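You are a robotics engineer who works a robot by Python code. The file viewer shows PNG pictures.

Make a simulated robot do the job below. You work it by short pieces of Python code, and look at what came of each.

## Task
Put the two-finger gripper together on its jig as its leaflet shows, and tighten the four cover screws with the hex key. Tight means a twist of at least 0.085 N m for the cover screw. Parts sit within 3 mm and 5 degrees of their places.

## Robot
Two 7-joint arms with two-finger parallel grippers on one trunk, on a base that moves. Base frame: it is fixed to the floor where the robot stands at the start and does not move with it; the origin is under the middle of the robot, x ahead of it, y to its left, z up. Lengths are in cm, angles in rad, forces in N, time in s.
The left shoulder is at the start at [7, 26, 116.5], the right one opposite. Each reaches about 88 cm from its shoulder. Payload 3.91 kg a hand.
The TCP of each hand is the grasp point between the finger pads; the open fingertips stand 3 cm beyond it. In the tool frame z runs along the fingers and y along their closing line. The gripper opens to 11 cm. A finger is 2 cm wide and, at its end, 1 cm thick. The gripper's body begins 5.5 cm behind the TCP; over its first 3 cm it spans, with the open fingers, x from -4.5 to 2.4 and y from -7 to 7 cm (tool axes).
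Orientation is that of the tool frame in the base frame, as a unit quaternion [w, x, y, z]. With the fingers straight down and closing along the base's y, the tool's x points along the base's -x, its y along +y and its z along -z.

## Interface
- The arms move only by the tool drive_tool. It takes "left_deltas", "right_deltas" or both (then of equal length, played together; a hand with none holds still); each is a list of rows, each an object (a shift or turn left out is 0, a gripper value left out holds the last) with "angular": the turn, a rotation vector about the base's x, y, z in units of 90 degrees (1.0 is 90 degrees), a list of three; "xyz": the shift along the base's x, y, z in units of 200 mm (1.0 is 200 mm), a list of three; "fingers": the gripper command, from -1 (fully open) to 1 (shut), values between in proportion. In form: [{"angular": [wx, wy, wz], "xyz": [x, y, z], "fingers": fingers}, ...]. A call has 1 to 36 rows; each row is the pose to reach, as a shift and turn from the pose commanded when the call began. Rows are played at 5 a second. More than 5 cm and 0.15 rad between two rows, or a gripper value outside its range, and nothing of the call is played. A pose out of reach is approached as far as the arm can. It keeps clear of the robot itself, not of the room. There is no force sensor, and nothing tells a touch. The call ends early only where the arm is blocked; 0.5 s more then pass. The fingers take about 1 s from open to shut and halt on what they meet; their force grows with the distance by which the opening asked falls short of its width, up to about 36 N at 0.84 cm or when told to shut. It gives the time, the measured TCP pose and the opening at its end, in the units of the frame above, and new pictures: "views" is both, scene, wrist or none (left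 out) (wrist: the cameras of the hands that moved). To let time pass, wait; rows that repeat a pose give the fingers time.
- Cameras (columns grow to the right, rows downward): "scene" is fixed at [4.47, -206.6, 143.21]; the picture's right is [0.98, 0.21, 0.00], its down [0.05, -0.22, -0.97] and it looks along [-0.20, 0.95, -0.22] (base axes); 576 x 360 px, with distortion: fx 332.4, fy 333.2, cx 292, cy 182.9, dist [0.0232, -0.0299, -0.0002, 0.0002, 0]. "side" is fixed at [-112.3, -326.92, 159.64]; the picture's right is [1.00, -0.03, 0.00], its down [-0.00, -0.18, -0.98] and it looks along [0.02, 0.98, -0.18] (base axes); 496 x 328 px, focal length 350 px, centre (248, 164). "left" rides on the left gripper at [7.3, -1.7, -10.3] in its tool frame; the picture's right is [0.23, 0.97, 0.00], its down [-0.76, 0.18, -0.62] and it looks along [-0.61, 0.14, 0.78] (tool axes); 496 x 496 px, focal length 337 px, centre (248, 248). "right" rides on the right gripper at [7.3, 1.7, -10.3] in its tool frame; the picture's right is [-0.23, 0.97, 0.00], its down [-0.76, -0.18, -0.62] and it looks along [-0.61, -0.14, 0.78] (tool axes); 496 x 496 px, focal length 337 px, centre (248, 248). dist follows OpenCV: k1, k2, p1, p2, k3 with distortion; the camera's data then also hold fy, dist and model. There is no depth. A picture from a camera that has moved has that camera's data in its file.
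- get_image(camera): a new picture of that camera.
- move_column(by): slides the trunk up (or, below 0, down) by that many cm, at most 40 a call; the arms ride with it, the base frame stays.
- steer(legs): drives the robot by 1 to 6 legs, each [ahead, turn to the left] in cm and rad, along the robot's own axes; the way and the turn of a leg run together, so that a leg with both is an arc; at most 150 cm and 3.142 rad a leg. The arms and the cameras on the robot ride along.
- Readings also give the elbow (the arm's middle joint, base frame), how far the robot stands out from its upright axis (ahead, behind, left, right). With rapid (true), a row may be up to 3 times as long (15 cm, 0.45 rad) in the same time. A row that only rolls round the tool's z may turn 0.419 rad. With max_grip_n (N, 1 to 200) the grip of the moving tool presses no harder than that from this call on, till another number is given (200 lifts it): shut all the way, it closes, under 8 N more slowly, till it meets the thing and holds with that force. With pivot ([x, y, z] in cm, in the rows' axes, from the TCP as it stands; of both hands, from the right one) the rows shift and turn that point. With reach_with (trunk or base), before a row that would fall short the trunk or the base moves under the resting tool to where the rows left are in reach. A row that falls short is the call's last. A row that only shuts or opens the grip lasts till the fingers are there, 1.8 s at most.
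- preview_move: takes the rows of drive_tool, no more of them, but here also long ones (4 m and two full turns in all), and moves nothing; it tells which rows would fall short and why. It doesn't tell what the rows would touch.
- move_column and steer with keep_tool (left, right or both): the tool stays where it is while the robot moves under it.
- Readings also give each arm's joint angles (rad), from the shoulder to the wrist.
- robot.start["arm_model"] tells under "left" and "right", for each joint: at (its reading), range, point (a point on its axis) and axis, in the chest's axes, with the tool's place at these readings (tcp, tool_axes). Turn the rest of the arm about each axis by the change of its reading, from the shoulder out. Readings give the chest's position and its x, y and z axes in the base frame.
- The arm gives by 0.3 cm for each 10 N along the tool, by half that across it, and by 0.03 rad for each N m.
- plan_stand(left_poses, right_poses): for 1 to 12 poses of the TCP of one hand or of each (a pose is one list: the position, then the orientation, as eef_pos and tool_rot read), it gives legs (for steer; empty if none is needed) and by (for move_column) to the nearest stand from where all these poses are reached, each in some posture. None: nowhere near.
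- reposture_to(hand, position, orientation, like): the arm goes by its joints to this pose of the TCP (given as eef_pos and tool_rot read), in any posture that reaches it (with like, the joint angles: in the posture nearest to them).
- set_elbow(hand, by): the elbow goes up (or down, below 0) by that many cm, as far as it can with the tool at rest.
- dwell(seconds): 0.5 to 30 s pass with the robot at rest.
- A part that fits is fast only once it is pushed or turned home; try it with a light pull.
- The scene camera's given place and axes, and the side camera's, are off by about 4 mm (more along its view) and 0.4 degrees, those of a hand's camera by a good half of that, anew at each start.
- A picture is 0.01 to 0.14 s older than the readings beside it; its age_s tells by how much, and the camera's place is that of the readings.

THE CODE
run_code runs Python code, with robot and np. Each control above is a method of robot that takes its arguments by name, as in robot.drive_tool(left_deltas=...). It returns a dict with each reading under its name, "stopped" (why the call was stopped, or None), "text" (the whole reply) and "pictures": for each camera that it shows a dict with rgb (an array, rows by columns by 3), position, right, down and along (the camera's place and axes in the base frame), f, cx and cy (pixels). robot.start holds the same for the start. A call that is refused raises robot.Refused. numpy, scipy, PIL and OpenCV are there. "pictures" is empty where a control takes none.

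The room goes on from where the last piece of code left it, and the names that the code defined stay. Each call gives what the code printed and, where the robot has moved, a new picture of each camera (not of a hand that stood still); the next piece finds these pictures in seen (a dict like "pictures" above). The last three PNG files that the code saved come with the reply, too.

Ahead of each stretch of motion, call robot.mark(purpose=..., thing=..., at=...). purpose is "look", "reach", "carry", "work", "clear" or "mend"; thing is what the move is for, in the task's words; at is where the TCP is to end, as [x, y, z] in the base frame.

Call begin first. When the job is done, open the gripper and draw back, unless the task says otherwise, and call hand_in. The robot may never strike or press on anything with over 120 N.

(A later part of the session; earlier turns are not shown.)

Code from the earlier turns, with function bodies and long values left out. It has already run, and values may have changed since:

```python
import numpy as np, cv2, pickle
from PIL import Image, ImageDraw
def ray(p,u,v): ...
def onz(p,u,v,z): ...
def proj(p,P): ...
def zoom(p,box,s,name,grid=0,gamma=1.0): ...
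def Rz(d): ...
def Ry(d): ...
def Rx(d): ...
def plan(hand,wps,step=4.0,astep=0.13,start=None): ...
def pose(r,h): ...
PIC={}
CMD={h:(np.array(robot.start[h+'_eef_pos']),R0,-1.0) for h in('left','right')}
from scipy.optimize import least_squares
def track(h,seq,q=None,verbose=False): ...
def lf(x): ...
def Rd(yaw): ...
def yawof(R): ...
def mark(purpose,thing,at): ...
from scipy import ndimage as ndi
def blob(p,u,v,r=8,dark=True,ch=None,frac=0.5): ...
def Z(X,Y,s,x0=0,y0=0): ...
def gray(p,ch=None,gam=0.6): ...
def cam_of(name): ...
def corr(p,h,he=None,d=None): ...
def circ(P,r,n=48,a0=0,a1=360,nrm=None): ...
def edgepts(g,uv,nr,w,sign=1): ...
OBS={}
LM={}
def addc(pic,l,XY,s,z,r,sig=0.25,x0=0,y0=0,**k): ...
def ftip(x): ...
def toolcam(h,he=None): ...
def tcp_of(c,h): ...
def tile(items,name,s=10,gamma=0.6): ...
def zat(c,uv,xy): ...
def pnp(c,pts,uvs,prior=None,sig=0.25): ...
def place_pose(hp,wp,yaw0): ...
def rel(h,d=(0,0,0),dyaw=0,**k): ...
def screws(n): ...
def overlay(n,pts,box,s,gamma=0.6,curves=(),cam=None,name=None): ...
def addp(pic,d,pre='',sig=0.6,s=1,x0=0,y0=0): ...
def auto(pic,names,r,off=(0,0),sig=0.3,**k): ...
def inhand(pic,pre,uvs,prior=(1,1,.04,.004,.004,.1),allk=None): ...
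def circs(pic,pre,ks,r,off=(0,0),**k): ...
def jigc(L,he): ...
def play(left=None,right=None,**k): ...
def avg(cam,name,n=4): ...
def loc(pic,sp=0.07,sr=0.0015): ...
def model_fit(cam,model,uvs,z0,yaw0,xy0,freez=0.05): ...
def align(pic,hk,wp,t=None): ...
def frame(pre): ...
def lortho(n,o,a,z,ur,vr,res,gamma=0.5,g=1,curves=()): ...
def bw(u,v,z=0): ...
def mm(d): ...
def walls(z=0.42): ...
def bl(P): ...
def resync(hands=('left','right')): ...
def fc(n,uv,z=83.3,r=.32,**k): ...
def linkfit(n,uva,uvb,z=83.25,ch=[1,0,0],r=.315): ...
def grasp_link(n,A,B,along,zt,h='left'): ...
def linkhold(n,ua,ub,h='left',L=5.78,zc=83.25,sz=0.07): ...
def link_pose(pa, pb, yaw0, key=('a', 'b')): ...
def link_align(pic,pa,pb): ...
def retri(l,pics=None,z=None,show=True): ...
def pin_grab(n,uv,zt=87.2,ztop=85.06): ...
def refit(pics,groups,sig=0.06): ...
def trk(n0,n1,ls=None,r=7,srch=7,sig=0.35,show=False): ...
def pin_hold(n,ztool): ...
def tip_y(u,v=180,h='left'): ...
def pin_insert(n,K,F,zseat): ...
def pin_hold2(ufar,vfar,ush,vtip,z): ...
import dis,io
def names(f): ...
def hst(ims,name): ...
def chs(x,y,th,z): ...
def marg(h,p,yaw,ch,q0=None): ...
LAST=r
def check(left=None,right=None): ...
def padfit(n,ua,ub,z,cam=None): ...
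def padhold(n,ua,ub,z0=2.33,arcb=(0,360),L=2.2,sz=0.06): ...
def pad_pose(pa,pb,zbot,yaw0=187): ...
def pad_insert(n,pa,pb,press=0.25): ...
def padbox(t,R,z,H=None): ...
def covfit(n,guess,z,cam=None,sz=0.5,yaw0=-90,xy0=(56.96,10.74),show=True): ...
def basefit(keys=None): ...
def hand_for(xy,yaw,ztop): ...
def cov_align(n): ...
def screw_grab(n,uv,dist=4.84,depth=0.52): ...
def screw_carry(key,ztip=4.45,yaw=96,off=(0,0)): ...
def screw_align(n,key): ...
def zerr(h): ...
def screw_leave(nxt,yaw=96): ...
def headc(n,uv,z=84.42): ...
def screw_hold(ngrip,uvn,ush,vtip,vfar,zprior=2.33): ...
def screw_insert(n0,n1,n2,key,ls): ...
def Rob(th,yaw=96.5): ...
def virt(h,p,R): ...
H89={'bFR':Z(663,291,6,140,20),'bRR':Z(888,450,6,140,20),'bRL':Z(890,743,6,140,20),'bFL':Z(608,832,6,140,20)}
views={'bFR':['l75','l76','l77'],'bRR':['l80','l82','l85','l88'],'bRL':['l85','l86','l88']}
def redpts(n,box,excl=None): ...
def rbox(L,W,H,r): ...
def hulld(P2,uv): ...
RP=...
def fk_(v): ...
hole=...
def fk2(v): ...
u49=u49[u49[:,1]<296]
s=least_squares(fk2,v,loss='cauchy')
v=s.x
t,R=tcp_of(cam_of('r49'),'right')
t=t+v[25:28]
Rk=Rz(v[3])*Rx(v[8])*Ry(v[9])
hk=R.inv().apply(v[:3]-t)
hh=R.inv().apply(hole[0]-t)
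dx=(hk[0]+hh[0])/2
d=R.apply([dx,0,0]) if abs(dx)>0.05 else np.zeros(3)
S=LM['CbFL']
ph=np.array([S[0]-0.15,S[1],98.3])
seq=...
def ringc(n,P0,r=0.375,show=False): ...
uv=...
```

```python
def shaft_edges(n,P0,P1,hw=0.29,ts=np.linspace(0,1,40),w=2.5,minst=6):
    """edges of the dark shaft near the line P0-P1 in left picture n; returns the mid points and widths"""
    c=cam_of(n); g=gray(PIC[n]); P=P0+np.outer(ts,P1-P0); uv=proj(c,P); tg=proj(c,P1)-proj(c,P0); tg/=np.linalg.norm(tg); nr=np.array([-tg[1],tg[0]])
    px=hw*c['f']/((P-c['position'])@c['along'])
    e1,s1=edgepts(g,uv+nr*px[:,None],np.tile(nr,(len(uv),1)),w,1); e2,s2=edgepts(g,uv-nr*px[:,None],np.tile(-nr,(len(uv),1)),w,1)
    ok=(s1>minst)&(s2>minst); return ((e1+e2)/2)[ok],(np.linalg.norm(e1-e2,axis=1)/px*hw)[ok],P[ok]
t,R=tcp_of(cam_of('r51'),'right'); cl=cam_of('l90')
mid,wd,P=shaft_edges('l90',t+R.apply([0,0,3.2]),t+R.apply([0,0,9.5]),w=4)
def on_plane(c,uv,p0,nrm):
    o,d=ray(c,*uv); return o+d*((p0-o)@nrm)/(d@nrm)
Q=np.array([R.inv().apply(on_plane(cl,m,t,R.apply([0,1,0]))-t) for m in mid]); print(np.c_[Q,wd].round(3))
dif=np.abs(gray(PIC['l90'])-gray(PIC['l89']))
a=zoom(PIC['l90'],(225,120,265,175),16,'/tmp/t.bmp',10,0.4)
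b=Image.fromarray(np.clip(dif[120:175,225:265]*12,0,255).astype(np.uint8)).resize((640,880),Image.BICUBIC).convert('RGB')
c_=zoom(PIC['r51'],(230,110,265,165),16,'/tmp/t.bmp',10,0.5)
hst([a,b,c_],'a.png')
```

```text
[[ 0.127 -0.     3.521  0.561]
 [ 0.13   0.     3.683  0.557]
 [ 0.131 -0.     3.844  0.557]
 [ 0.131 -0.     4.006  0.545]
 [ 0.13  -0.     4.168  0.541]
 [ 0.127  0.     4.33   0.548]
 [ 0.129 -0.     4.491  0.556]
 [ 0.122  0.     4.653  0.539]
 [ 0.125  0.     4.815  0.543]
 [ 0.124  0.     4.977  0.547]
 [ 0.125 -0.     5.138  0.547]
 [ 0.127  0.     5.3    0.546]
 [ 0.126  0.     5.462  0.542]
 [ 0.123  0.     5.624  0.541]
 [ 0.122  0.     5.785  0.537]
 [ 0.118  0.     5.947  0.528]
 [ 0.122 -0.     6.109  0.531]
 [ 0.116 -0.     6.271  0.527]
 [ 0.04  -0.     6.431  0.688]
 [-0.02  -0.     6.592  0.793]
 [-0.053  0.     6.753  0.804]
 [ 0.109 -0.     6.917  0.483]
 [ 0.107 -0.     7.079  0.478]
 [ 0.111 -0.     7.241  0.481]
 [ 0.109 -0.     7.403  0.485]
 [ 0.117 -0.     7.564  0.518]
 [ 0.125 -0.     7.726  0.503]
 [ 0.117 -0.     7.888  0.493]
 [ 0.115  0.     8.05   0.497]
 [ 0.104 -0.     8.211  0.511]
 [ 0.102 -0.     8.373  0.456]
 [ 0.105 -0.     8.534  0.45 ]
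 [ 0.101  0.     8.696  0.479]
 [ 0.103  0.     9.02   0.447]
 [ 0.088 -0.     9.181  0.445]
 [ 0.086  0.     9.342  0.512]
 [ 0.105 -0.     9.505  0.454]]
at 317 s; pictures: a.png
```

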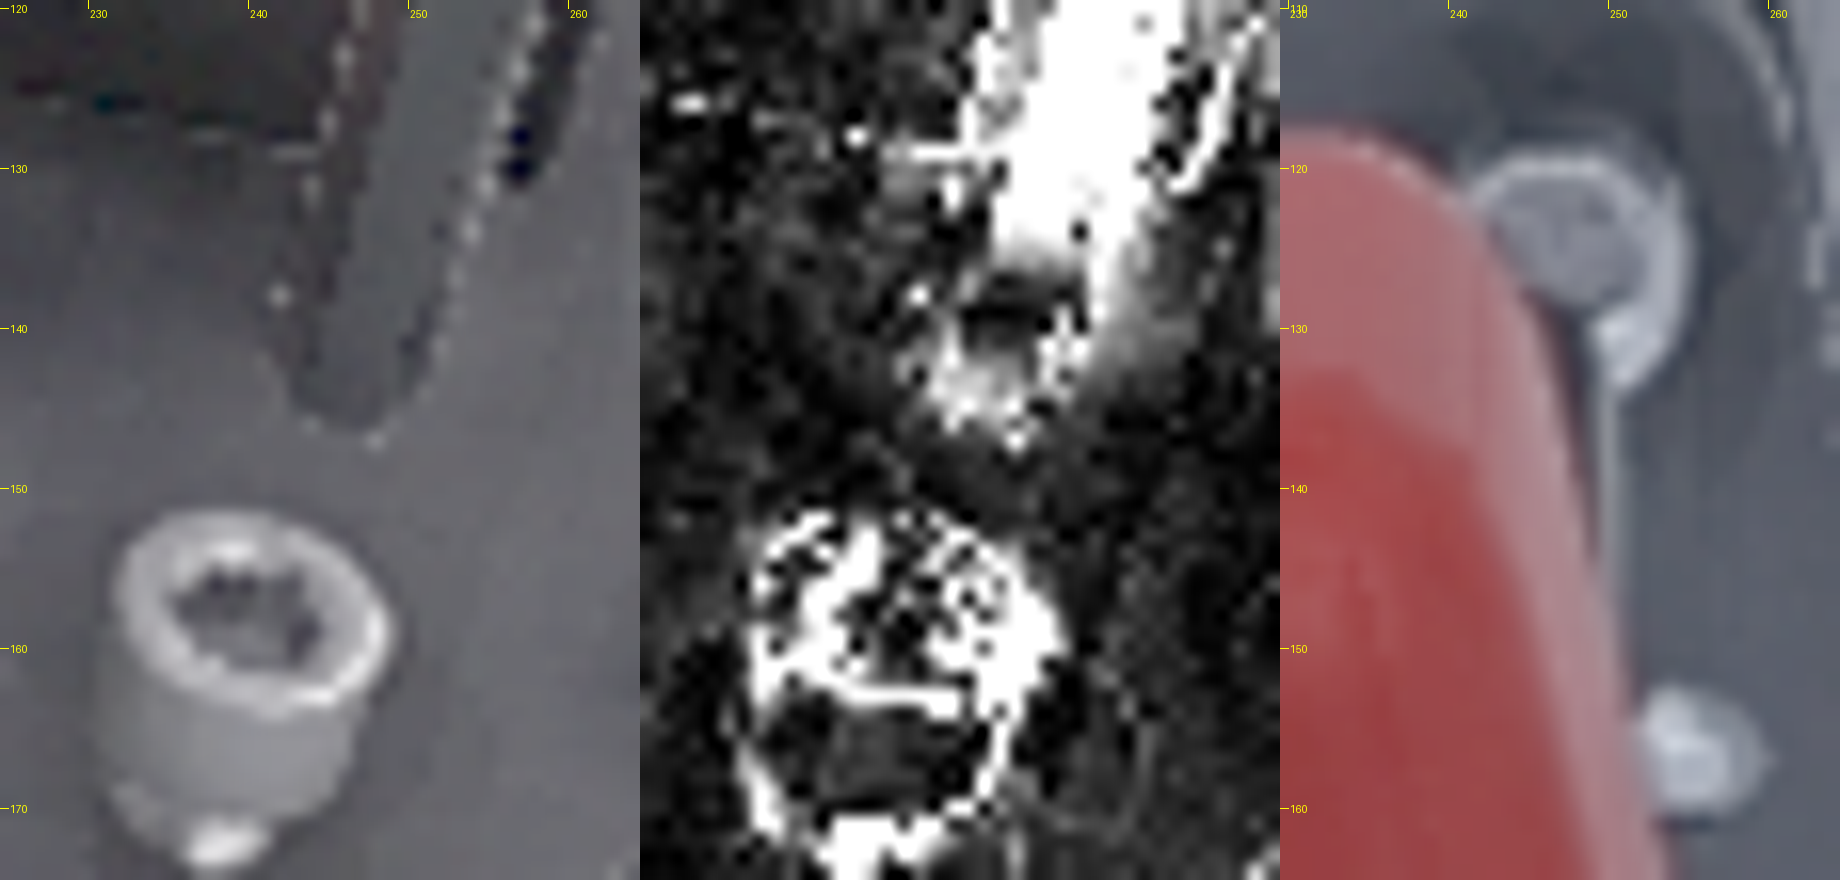

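```python
tr=toolcam('right')
for vv in (136,145): print(on_plane(tr,(250.6,vv),np.array([0.105-0.144,0,0]),np.array([1.,0,0])))
ax=t+R.apply([0.10,0,10]); e=(cl['position']-ax)[:2]; e/=np.linalg.norm(e)
zt=zat(cl,(245.8,146.4),ax[:2]+e*0.17); print('tip z',zt,'tool z',t[2]-zt)
HOLD={'tip':np.array([0.10,0.0,t[2]-zt])}
def hexl(t,R,tip,up,r=0.289):
    a=np.radians(np.arange(0,361,60)); return t+R.apply(np.c_[tip[0]+r*np.cos(a),tip[1]+r*np.sin(a),0*a+tip[2]-up])
def keycurves(t,R):
    A=hexl(t,R,HOLD['tip'],0.2); B=hexl(t,R,HOLD['tip'],3)
    return [hexl(t,R,HOLD['tip'],0,0.19),A]+[np.array([a,b]) for a,b in zip(A[:6],B[:6])]
hst([overlay('l90',[],(225,120,265,175),16,gamma=0.4,curves=keycurves(t,R)+[circ(LM['HbFL'],0.46)]),overlay('r51',[],(230,110,265,165),16,gamma=0.5,curves=keycurves(t,R)[:2]+[keycurves(t,R)[4],circ(LM['HbFL'],0.46)])],'a.png')
def hexang(n,P,show=False):
    c=cam_of(n); g=gray(PIC[n]); a=np.radians(np.arange(0,360,3)); out=0
    for r in (0.27,0.29,0.31):
        uv=proj(c,P+r*np.c_[np.cos(a),np.sin(a),0*a]); I=ndi.map_coordinates(g,[uv[:,1],uv[:,0]],order=3); out=out+(-(I-I.mean())*np.exp(6j*a)).mean()
    return round(np.degrees(np.angle(out))/6,1),round(abs(out),1)
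for k in('bFL','bFR','bRL','bRR'):
    print(k,[(n,hexang(n,onz(cam_of(n),*OBS[(n,'H'+k)][:2],86.87))) for n in views.get(k,[])+['r51','l89','l90'] if (n,'H'+k) in OBS])
```

```text
[-0.039  0.229  9.67 ]
[-0.039  0.223  8.295]
tip z 87.92068383082994 tool z 10.281574353595644
bFL [('r51', (np.float64(-4.7), np.float64(12.6))), ('l89', (np.float64(13.0), np.float64(20.5))), ('l90', (np.float64(12.2), np.float64(16.9)))]
bFR [('l75', (np.float64(7.2), np.float64(8.6))), ('l76', (np.float64(6.3), np.float64(18.0))), ('l77', (np.float64(3.9), np.float64(14.7))), ('r51', (np.float64(6.0), np.float64(9.1))), ('l89', (np.float64(-8.0), np.float64(11.7))), ('l90', (np.float64(-7.7), np.float64(15.9)))]
bRL [('l85', (np.float64(-5.9), np.float64(7.8))), ('l86', (np.float64(-11.7), np.float64(10.7))), ('l88', (np.float64(-3.3), np.float64(16.0))), ('r51', (np.float64(6.6), np.float64(11.2))), ('l89', (np.float64(15.5), np.float64(19.0))), ('l90', (np.float64(12.1), np.float64(19.2)))]
bRR [('l80', (np.float64(4.1), np.float64(17.7))), ('l82', (np.float64(4.2), np.float64(20.5))), ('l85', (np.float64(6.2), np.float64(19.0))), ('l88', (np.float64(3.3), np.float64(15.0))), ('r51', (np.float64(11.9), np.float64(16.1))), ('l89', (np.float64(4.0), np.float64(17.1))), ('l90', (np.float64(6.9), np.float64(24.5)))]
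at 317 s; pictures: a.png
```

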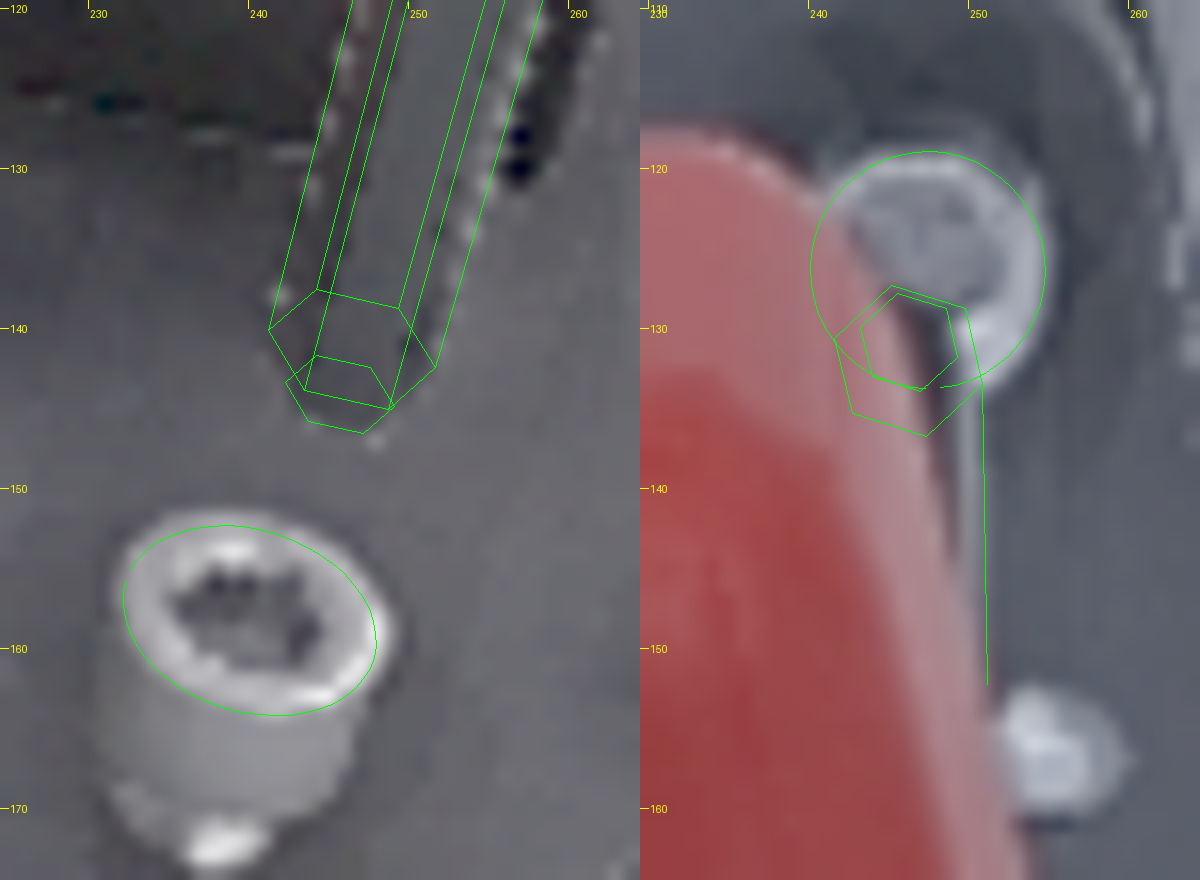

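```python
HOLD={'tip':np.array([0.10,-0.02,10.28])}
FIX=['Cled','CpIR','CpOL','CpOR','CpIL','JsFL','JsNR']
NR=[51]; NL=[90]
def shots(refr='r51',refl='l90',hs=(),n=3):
    NR[0]+=1; NL[0]+=1; nr='r%d'%NR[0]; nl='l%d'%NL[0]
    so=sys.stdout; sys.stdout=io.StringIO()
    try:
        avg('right',nr,n); avg('left',nl,n)
        trk(refl,nl,ls=FIX+list(hs),r=5,srch=4); loc(nl,sp=0.12,sr=0.0015)
        if refr: trk(refr,nr,ls=FIX+list(hs),r=6,srch=6); loc(nr)
    finally:
        txt=sys.stdout.getvalue(); sys.stdout=so
    for l in txt.splitlines():
        if l.startswith('loc '+nr): print(l)
    print(nr,nl); return nr,nl
import sys
def tip_of(nr): t,R=tcp_of(cam_of(nr),'right'); return t+R.apply(HOLD['tip'])
def keyview(nr,nl,k,name='a.png',model=True):
    t,R=tcp_of(cam_of(nr),'right'); u,v=proj(cam_of(nl),LM['H'+k]).round().astype(int); box=(u-20,max(0,v-32),u+20,max(0,v-32)+55)
    hst([zoom(PIC[nl],box,14,'/tmp/t.bmp',10,0.45),overlay(nl,[],box,14,gamma=0.45,curves=keycurves(t,R)[:2]+[circ(LM['H'+k],0.46)]),overlay(nr,[],(230,110,265,165),14,gamma=0.5,curves=keycurves(t,R)[:2])],name)
d=LM['HbFL']+[0,0,0.2]-tip_of('r51'); print(d)
play(right=plan('right',[rel('right',d,2.0,step=0.5)]))
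nr,nl=shots(hs=['HbFR','HbRR','HbRL']); print(tip_of(nr)-LM['HbFL']); keyview(nr,nl,'bFL')
```

```text
[ 0.089  0.073 -0.845]
right t 317.6 err [ 0.11  0.06 -0.11] w 1.55 q [1.46, -0.21, -2.0, 1.72, -1.19, -0.16, -2.84] 
Traceback (most recent call last):
  File "code193", line 23, in <module>
    nr,nl=shots(hs=['HbFR','HbRR','HbRL']); print(tip_of(nr)-LM['HbFL']); keyview(nr,nl,'bFL')
          ~~~~~^^^^^^^^^^^^^^^^^^^^^^^^^^^
  File "code193", line 9, in shots
    trk(refl,nl,ls=FIX+list(hs),r=5,srch=4); loc(nl,sp=0.12,sr=0.0015)
    ~~~^^^^^^^^^^^^^^^^^^^^^^^^^^^^^^^^^^^^
  File "code104", line 6, in trk
    z=LM[l][2]; P=onz(c0,*OBS[n0,l][:2],z); uv=proj(c1,P)
                          ~~~^^^^^^
KeyError: ('l90', 'JsFL')
at 318 s; pictures: scene, right, side
```

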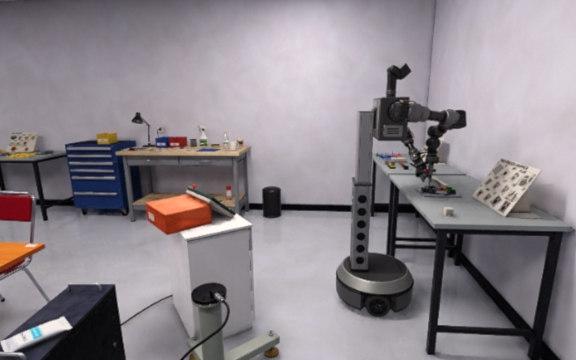

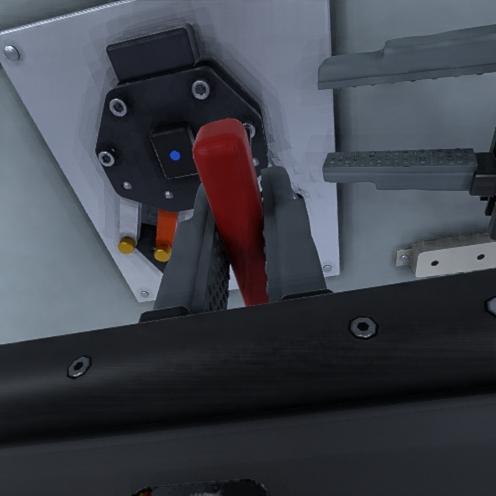

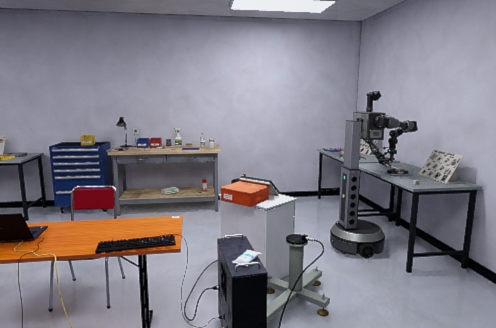

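```python
def shots(refr='r51',refl='l90',hs=(),n=3):
    NR[0]+=1; NL[0]+=1; nr='r%d'%NR[0]; nl='l%d'%NL[0]
    so=sys.stdout; sys.stdout=io.StringIO()
    try:
        avg('right',nr,n); avg('left',nl,n)
        trk(refl,nl,ls=[l for l in FIX+list(hs) if (refl,l) in OBS],r=5,srch=4); loc(nl,sp=0.12,sr=0.0015)
        if refr: trk(refr,nr,ls=[l for l in FIX+list(hs) if (refr,l) in OBS],r=6,srch=6); loc(nr)
    finally:
        txt=sys.stdout.getvalue(); sys.stdout=so
    for l in txt.splitlines():
        if l.startswith('loc '+nr): print(l)
    print(nr,nl); return nr,nl
nr,nl=shots(hs=['HbFR','HbRR','HbRL']); print(tip_of(nr)-LM['HbFL']); keyview(nr,nl,'bFL')
```

```text
loc r53 [ 0.032 -0.074 -0.037] [-0.01  0.   -0.05] res {'Cled': 0.36, 'CpIR': 0.48, 'CpOL': 1.75, 'CpOR': 0.66, 'JsNR': 0.33, 'HbFR': 0.56, 'HbRR': 0.64, 'HbRL': 0.75} tcp [50.726 37.639 97.348] -cmd [ 0.14  -0.051 -0.107]
r53 l92
[-0.044 -0.056  0.191]
at 318 s; pictures: a.png
```

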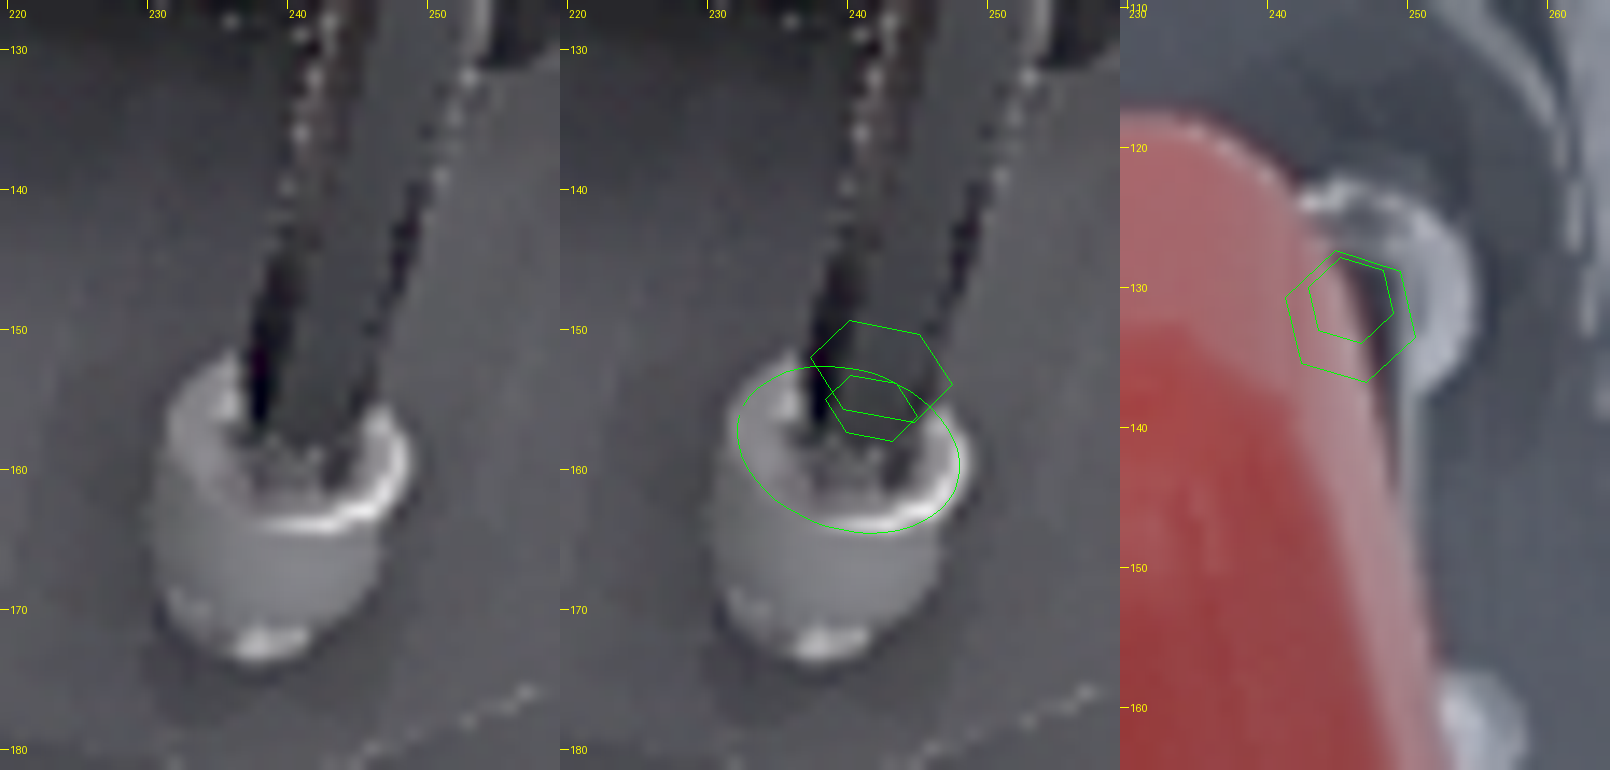

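```python
mark('work','cover screw',CMD['right'][0]+[0.02,0.06,-0.75])
play(right=plan('right',[rel('right',(0.02,0.06,-0.1)),rel('right',(0.02,0.06,-0.75),step=0.22)]))
nr,nl=shots(hs=['HbFR','HbRR','HbRL']); print(tip_of(nr)-LM['HbFL']); keyview(nr,nl,'bFL')
```

```text
right t 318.6 err [ 0.12 -0.05  0.24] w 1.55 q [1.45, -0.22, -2.0, 1.7, -1.18, -0.16, -2.85] 
loc r54 [ 0.078 -0.084  0.011] [-0.01  0.01 -0.03] res {'Cled': 0.29, 'CpIR': 0.91, 'CpOR': 0.69, 'JsNR': 0.35, 'HbFR': 0.36, 'HbRR': 0.41, 'HbRL': 0.8} tcp [50.742 37.729 96.932] -cmd [ 0.137 -0.02   0.227]
r54 l93
[-0.037  0.01  -0.225]
at 319 s; pictures: scene, right, side, a.png
```

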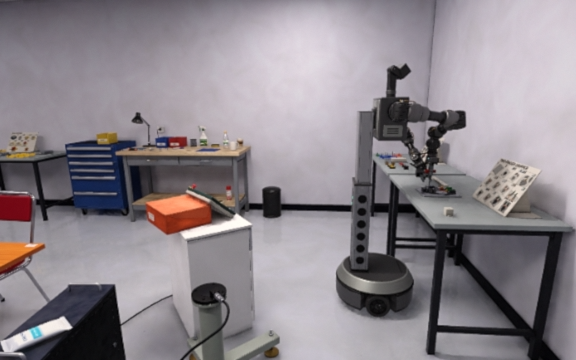

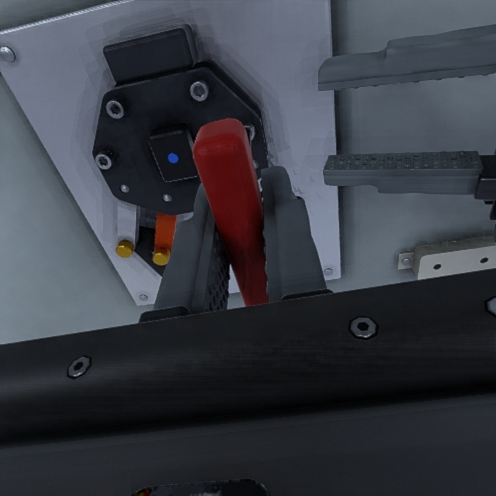

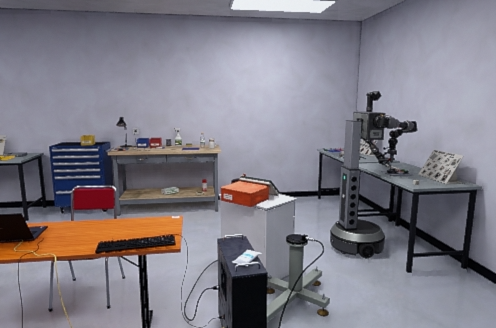

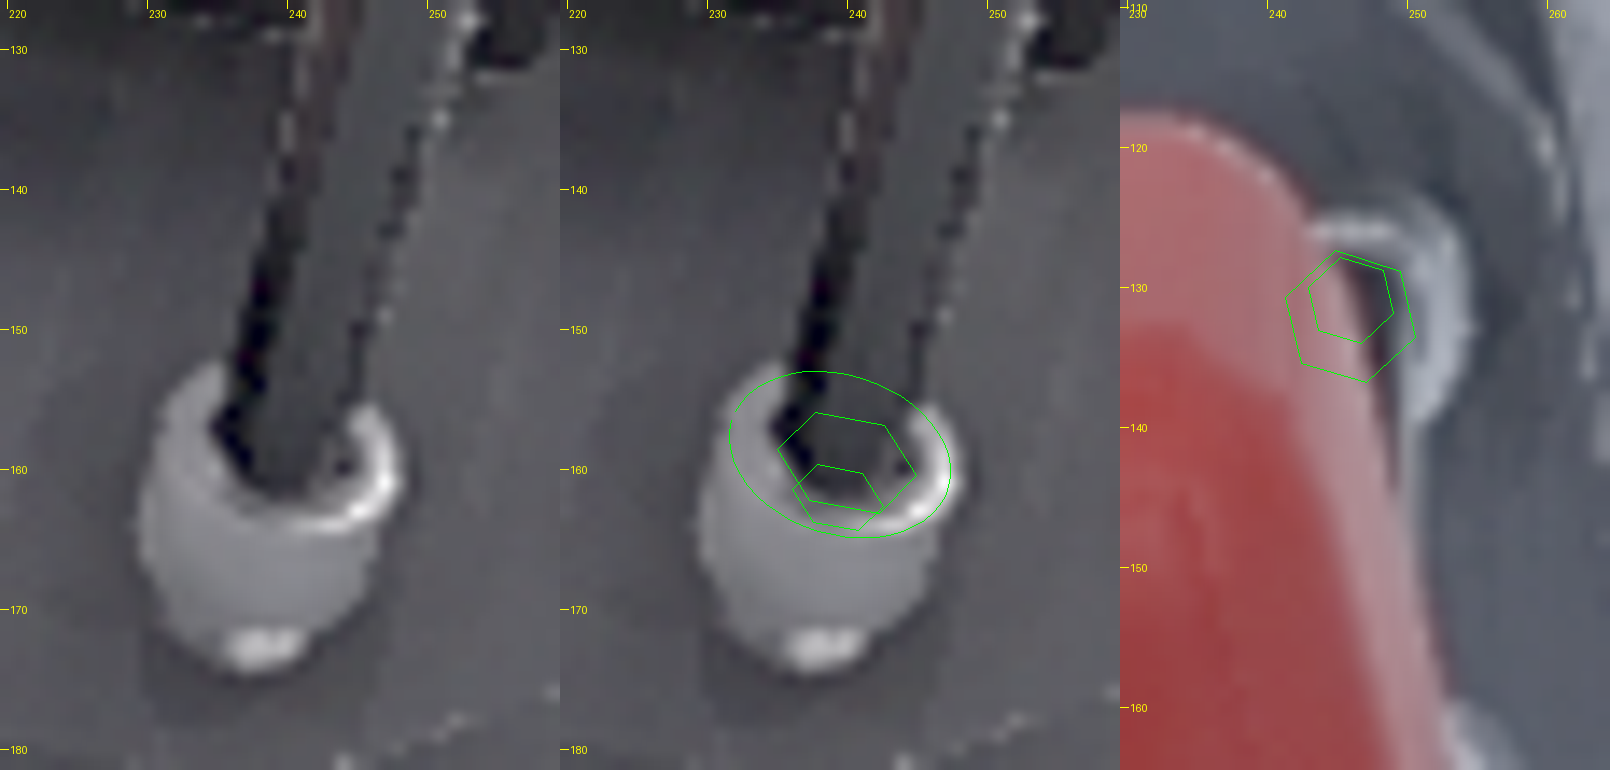

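```python
def turn(deg,dz=0,d=(0,0),astep=0.4):
    return plan('right',[dict(p=CMD['right'][0]+[d[0],d[1],dz],rv=[0,0,-np.radians(deg)],astep=astep)])
play(right=plan('right',[rel('right',(-0.09,-0.05,0.15))]),max_grip_n=6)
print(LAST['right_gripper_width'])
try:
    play(right=turn(120,-0.04),max_grip_n=6)
except robot.Refused as e:
    print('refused',e); play(right=turn(120),max_grip_n=6)
nr,nl=shots(refr=None); keyview(nr,nl,'bFL',name='a.png'); print(tip_of(nr)-LM['HbFL'])
```

```text
right t 319.5 err [ 0.2  -0.11  0.07] w 1.57 q [1.45, -0.21, -2.0, 1.71, -1.18, -0.17, -2.85] 
1.57
right t 321.2 err [ 0.09 -0.01  0.07] w 1.57 q [1.42, -0.2, -1.95, 1.71, -1.24, -0.2, -0.76] 
r55 l94
[ 0.091  0.016 -0.293]
at 321 s; pictures: scene, right, side, a.png
```

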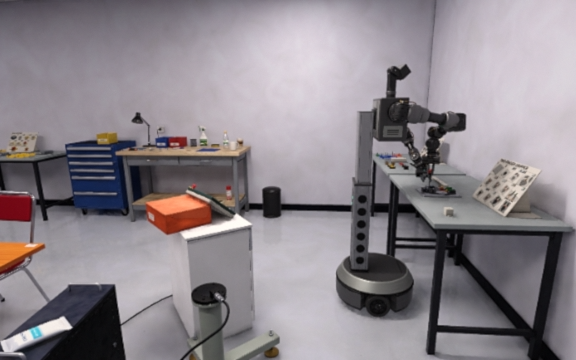

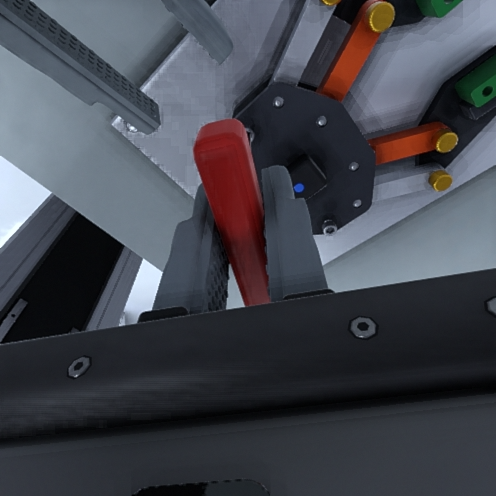

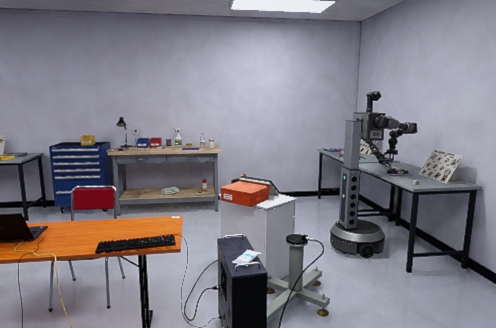

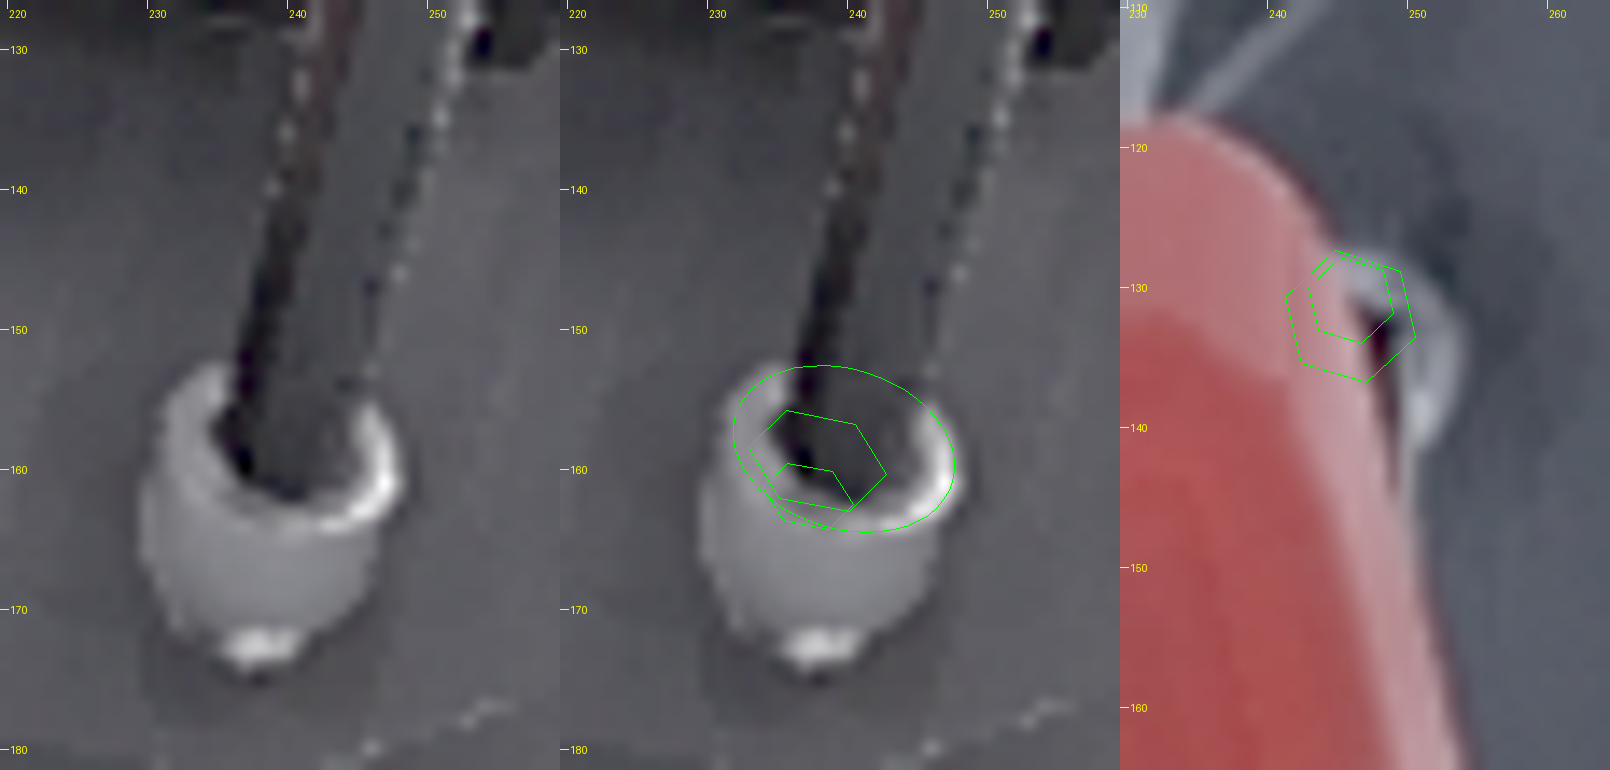

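```python
def head_fit(nl,k,z0=None,r=0.475,h=0.6,show=False):
    """top ring's outer edge (near arc) and side walls in the left picture: fits lateral shift and height"""
    c=cam_of(nl); g=gray(PIC[nl]); C=LM['C'+k]; e=(c['position']-C)[:2]; e/=np.linalg.norm(e); a0=np.degrees(np.arctan2(e[1],e[0])); s=np.array([-e[1],e[0],0])
    # match the head's patch of the reference picture (key-free parts only)
    c0=cam_of('l89'); g0=gray(PIC['l89']); P0=onz(c0,*OBS[('l89','H'+k)][:2],LM['H'+k][2])
    ang=np.radians(np.r_[np.arange(55,130,5),np.arange(-130,-55,5)]+a0); rr=np.arange(0.40,0.62,0.03)
    pts_=[P0+np.array([q*np.cos(a),q*np.sin(a),0]) for a in ang for q in rr]+[P0+sg*s*q-[0,0,dz] for sg in(1,-1) for q in rr for dz in np.arange(0.1,0.55,0.08)]
    pts_=np.array(pts_); u0=proj(c0,pts_); I0=ndi.map_coordinates(g0,[u0[:,1],u0[:,0]],order=3); best=[]
    for dz in np.arange(-0.6,0.15,0.01):
        for ds in np.arange(-0.12,0.121,0.02):
            u=proj(c,pts_+s*ds+[0,0,dz]); I=ndi.map_coordinates(g,[u[:,1],u[:,0]],order=1); best.append((np.corrcoef(I0,I)[0,1],dz,ds))
    b=max(best); return np.round(b,3)
for n in('l90','l92','l93','l94'): print(n,head_fit(n,'bFL'))
play(right=turn(190,-0.06),max_grip_n=6)
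nr,nl=shots(refr=None); keyview(nr,nl,'bFL',name='a.png'); print(head_fit(nl,'bFL'))
```

```text
l90 [0.96 0.01 0.02]
l92 [0.961 0.    0.02 ]
l93 [ 0.941 -0.03   0.   ]
l94 [ 0.937 -0.06   0.   ]
right t 323.5 err [ 0.16 -0.05  0.  ] w 1.57 q [1.42, -0.2, -1.96, 1.7, -1.24, -0.19, 2.55] 
r56 l95
[ 0.972 -0.11  -0.02 ]
at 324 s; pictures: scene, right, side, a.png
```

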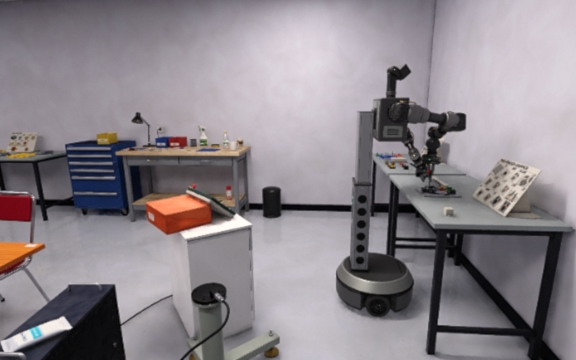

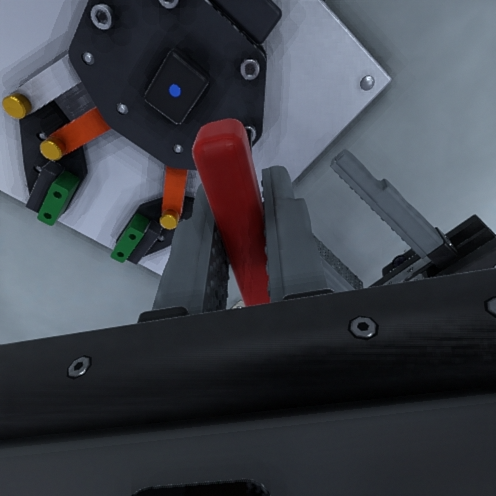

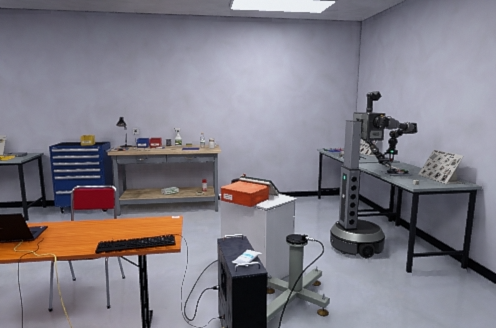

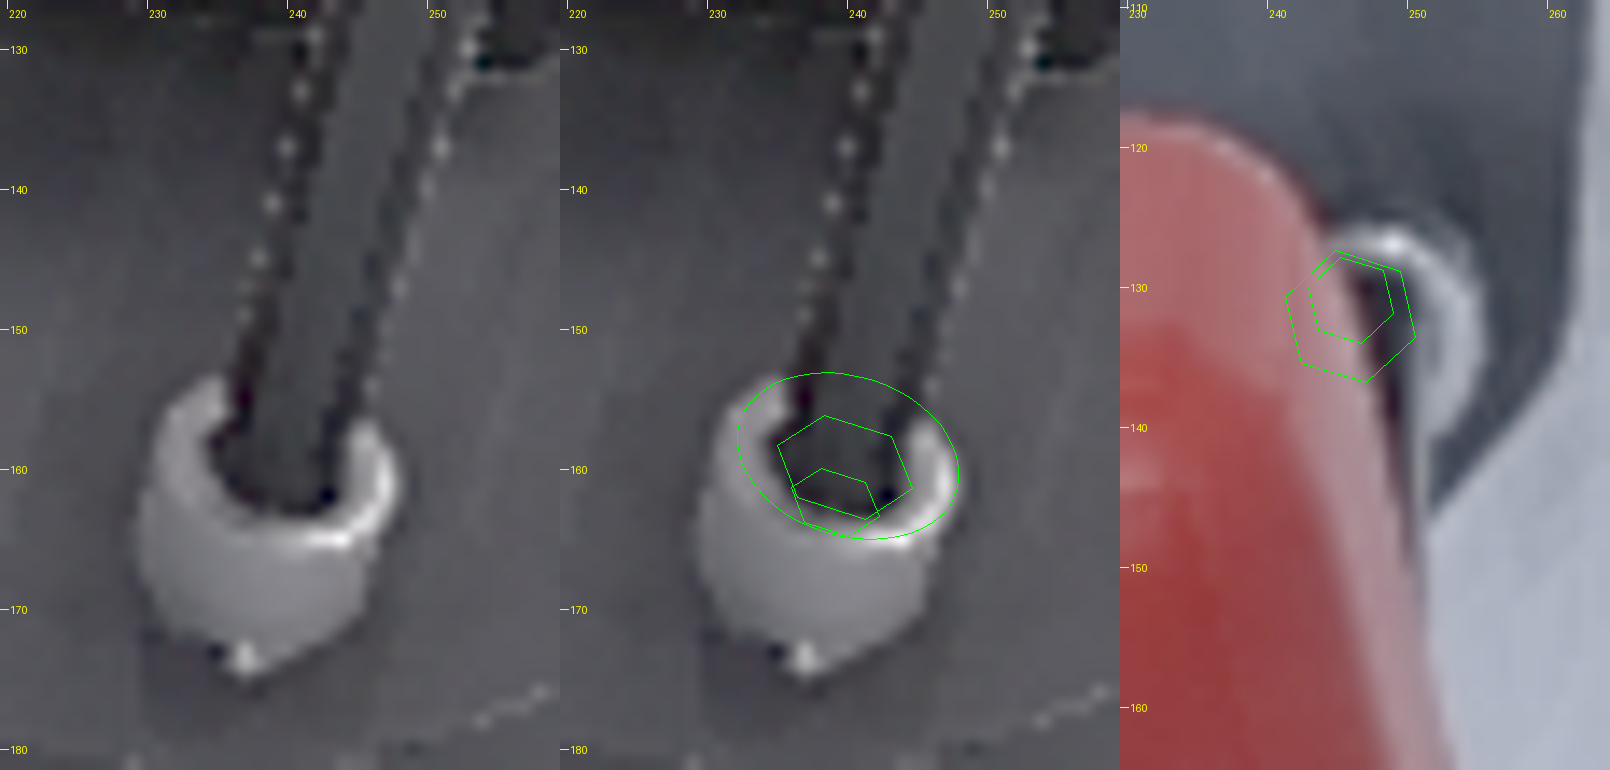

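```python
YAW=[58.5]
def back(to=366.5,up=0.55,d=(0,0)):
    p=CMD['right'][0]; tot=to-YAW[0]
    seq=plan('right',[dict(p=p+[0,0,up*0.6],rv=[0,0,np.radians(3)]),dict(p=p+[d[0],d[1],up],rv=[0,0,np.radians(3)]),dict(rv=[0,0,np.radians(tot-6)],astep=0.41)])
    play(right=seq,max_grip_n=6); YAW[0]=to
def keytip(nr,nl,k,show=True):
    """tip position: right camera's pose, with the tool-x offset taken from the shaft's edges in the left picture"""
    t,R=tcp_of(cam_of(nr),'right'); cl=cam_of(nl); x0=HOLD['tip'][0]
    for it in range(2):
        mid,wd,P=shaft_edges(nl,t+R.apply([x0*0.4,0,3.4]),t+R.apply([x0,0,10.0]),w=4,ts=np.linspace(0,1,60))
        Q=np.array([R.inv().apply(on_plane(cl,m,t,R.apply([0,1,0]))-t) for m in mid]); ok=(wd>0.43)&(wd<0.62); Q=Q[ok]
        s=least_squares(lambda v:(v[0]+v[1]*(Q[:,2]-10.2)-Q[:,0])/0.012,[x0,0.],loss='cauchy'); x0=s.x[0]
    HOLD['tip'][0]=x0
    print('shaft x at tip %.3f slope %.4f n %d zrange %.1f-%.1f rms %.3f'%(x0,s.x[1],len(Q),Q[:,2].min(),Q[:,2].max(),np.sqrt(np.median(s.fun**2))*0.012))
    return t+R.apply(HOLD['tip'])
back()
nr,nl=shots(hs=['HbFR','HbRR','HbRL']); T=keytip(nr,nl,'bFL'); hf=head_fit(nl,'bFL'); print(hf,T-LM['HbFL'],T-LM['CbFL']); keyview(nr,nl,'bFL')
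```

```text
right t 327.1 err [ 0.1  -0.05  0.14] w 1.57 q [1.55, -0.25, -2.1, 1.74, -1.05, -0.11, -2.74] 
loc r57 [ 0.033 -0.119  0.167] [-0.   -0.   -0.04] res {'Cled': 0.37, 'CpIR': 0.42, 'CpOL': 1.42, 'CpOR': 0.57, 'JsFL': 0.42, 'JsNR': 0.43, 'HbFR': 0.28, 'HbRR': 0.4, 'HbRL': 0.4} tcp [50.744 37.621 97.229] -cmd [ 0.228 -0.078 -0.077]
r57 l96
shaft x at tip 0.005 slope -0.0113 n 46 zrange 3.7-10.0 rms 0.005
[ 0.939 -0.13  -0.02 ] [ 0.094 -0.028  0.071] [0.072 0.002 1.099]
at 327 s; pictures: scene, right, side, a.png
```

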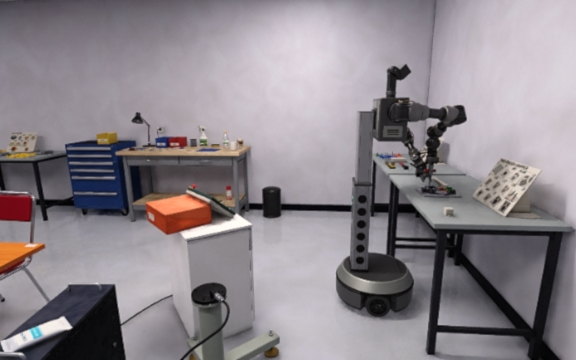

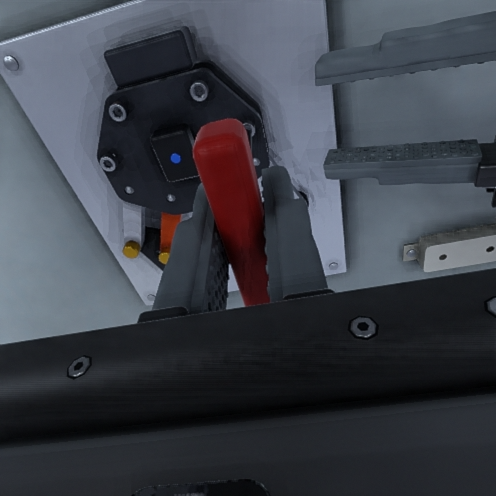

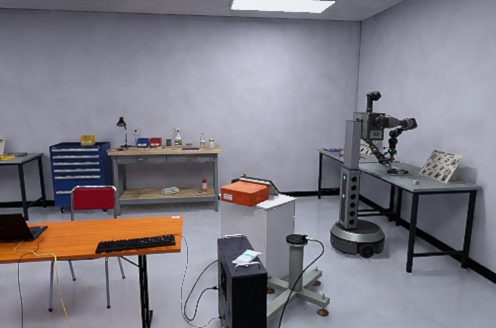

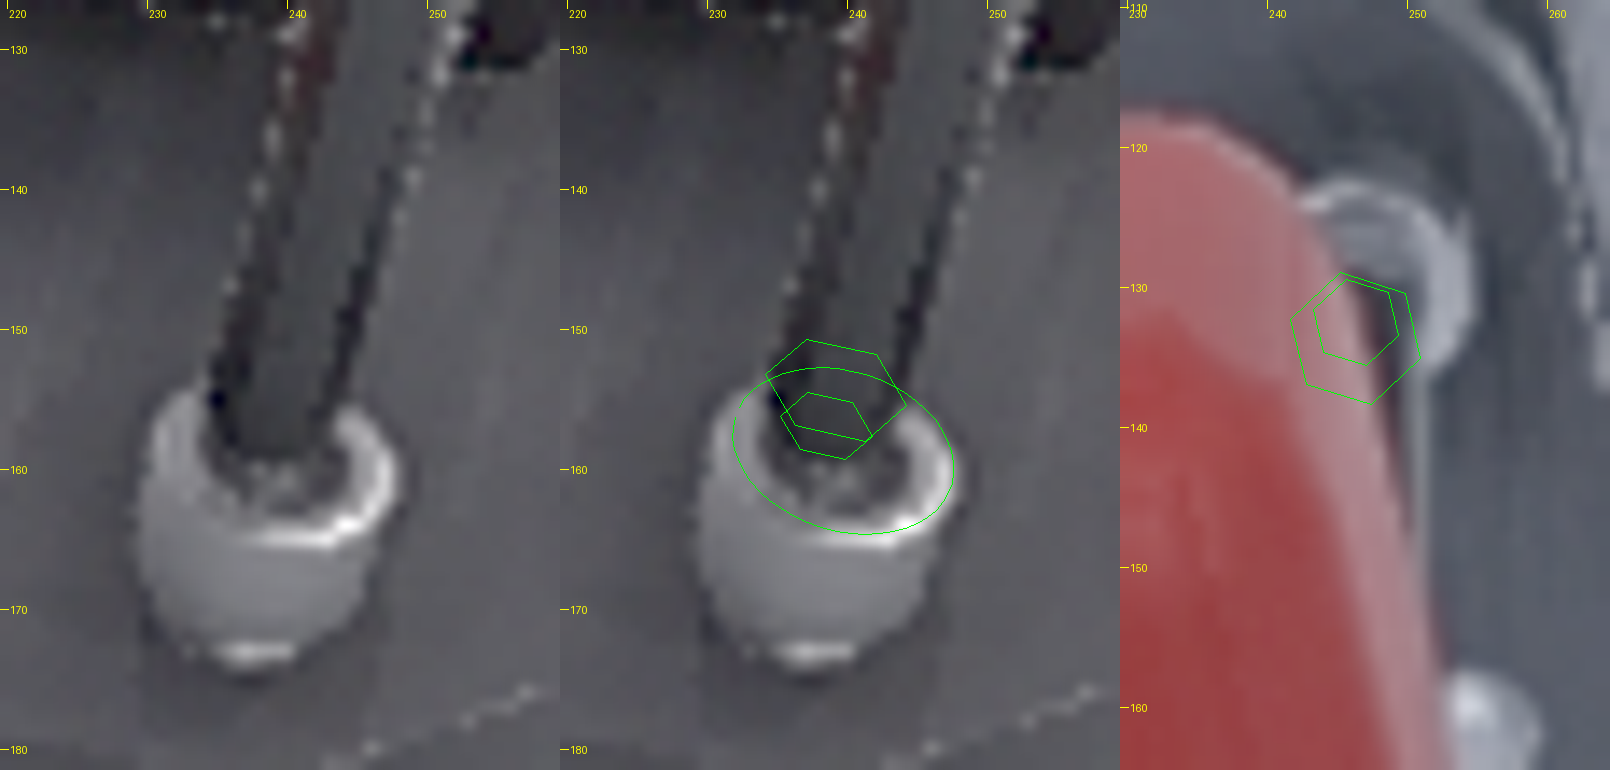

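```python
HOLD['tip'][1]=0.02
def yawerr():
    R=pose(LAST,'right')[1]; return np.degrees((R*CMD['right'][1].inv()).as_rotvec()[2])
def handle_shift(n,ref='r53'):
    """shift of the handle's near end in the right picture against the reference, px"""
    def red(p): a=p['rgb'].astype(np.float32); return cv2.resize((a[...,0]-a[...,1])/(a[...,0]+a[...,1]+20),None,fx=8,fy=8,interpolation=cv2.INTER_CUBIC)
    A=red(PIC[ref])[112*8:160*8,188*8:252*8]; B=red(PIC[n])[102*8:170*8,178*8:262*8]
    m=cv2.matchTemplate(B,A,cv2.TM_CCOEFF_NORMED); j,i=np.unravel_index(m.argmax(),m.shape); return (i-80)/8,(j-80)/8
for n in ('r50','r51','r54','r55','r56','r57'): print(n,handle_shift(n))
def insert(k,T,ztop,pre=0.2,depth=0.25):
    d=LM['C'+k]-T; dz=ztop-depth-pre-T[2]; print('shift',d[:2],'down',dz)
    play(right=plan('right',[rel('right',(d[0],d[1],-0.05)),rel('right',(d[0],d[1],dz),step=0.25)]),max_grip_n=6)
ztop=LM['HbFL'][2]+hf[1]
insert('bFL',tip_of(nr),ztop,pre=0.25)
nr,nl=shots(hs=['HbFR','HbRR','HbRL']); T=keytip(nr,nl,'bFL'); hf=head_fit(nl,'bFL'); print(hf,T-LM['CbFL'],'depth',LM['HbFL'][2]+hf[1]-T[2],handle_shift(nr),yawerr()); keyview(nr,nl,'bFL')
```

```text
r50 (np.float64(0.125), np.float64(1.25))
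r51 (np.float64(0.0), np.float64(0.0))
r54 (np.float64(0.0), np.float64(0.0))
r55 (np.float64(0.5), np.float64(0.375))
r56 (np.float64(0.0), np.float64(-0.25))
r57 (np.float64(0.125), np.float64(0.0))
shift [-0.068 -0.042] down -0.7007704342844079
right t 328.1 err [ 0.13 -0.04  0.14] w 1.57 q [1.54, -0.26, -2.11, 1.74, -1.05, -0.11, -2.75] 
loc r58 [-0.028 -0.051  0.051] [ 0.01 -0.01 -0.02] res {'Cled': 0.16, 'CpIR': 0.53, 'CpOL': 1.03, 'CpOR': 0.24, 'JsFL': 0.74, 'JsNR': 0.18, 'HbFR': 0.06, 'HbRR': 0.5, 'HbRL': 0.12} tcp [50.714 37.632 96.774] -cmd [ 0.266 -0.025  0.17 ]
r58 l97
shaft x at tip 0.011 slope -0.0119 n 43 zrange 3.8-9.9 rms 0.005
[ 0.967 -0.13  -0.02 ] [0.006 0.038 0.644] depth 0.2535274090440396 (np.float64(0.125), np.float64(-0.125)) -0.1912155088000308
at 328 s; pictures: scene, right, side, a.png
```

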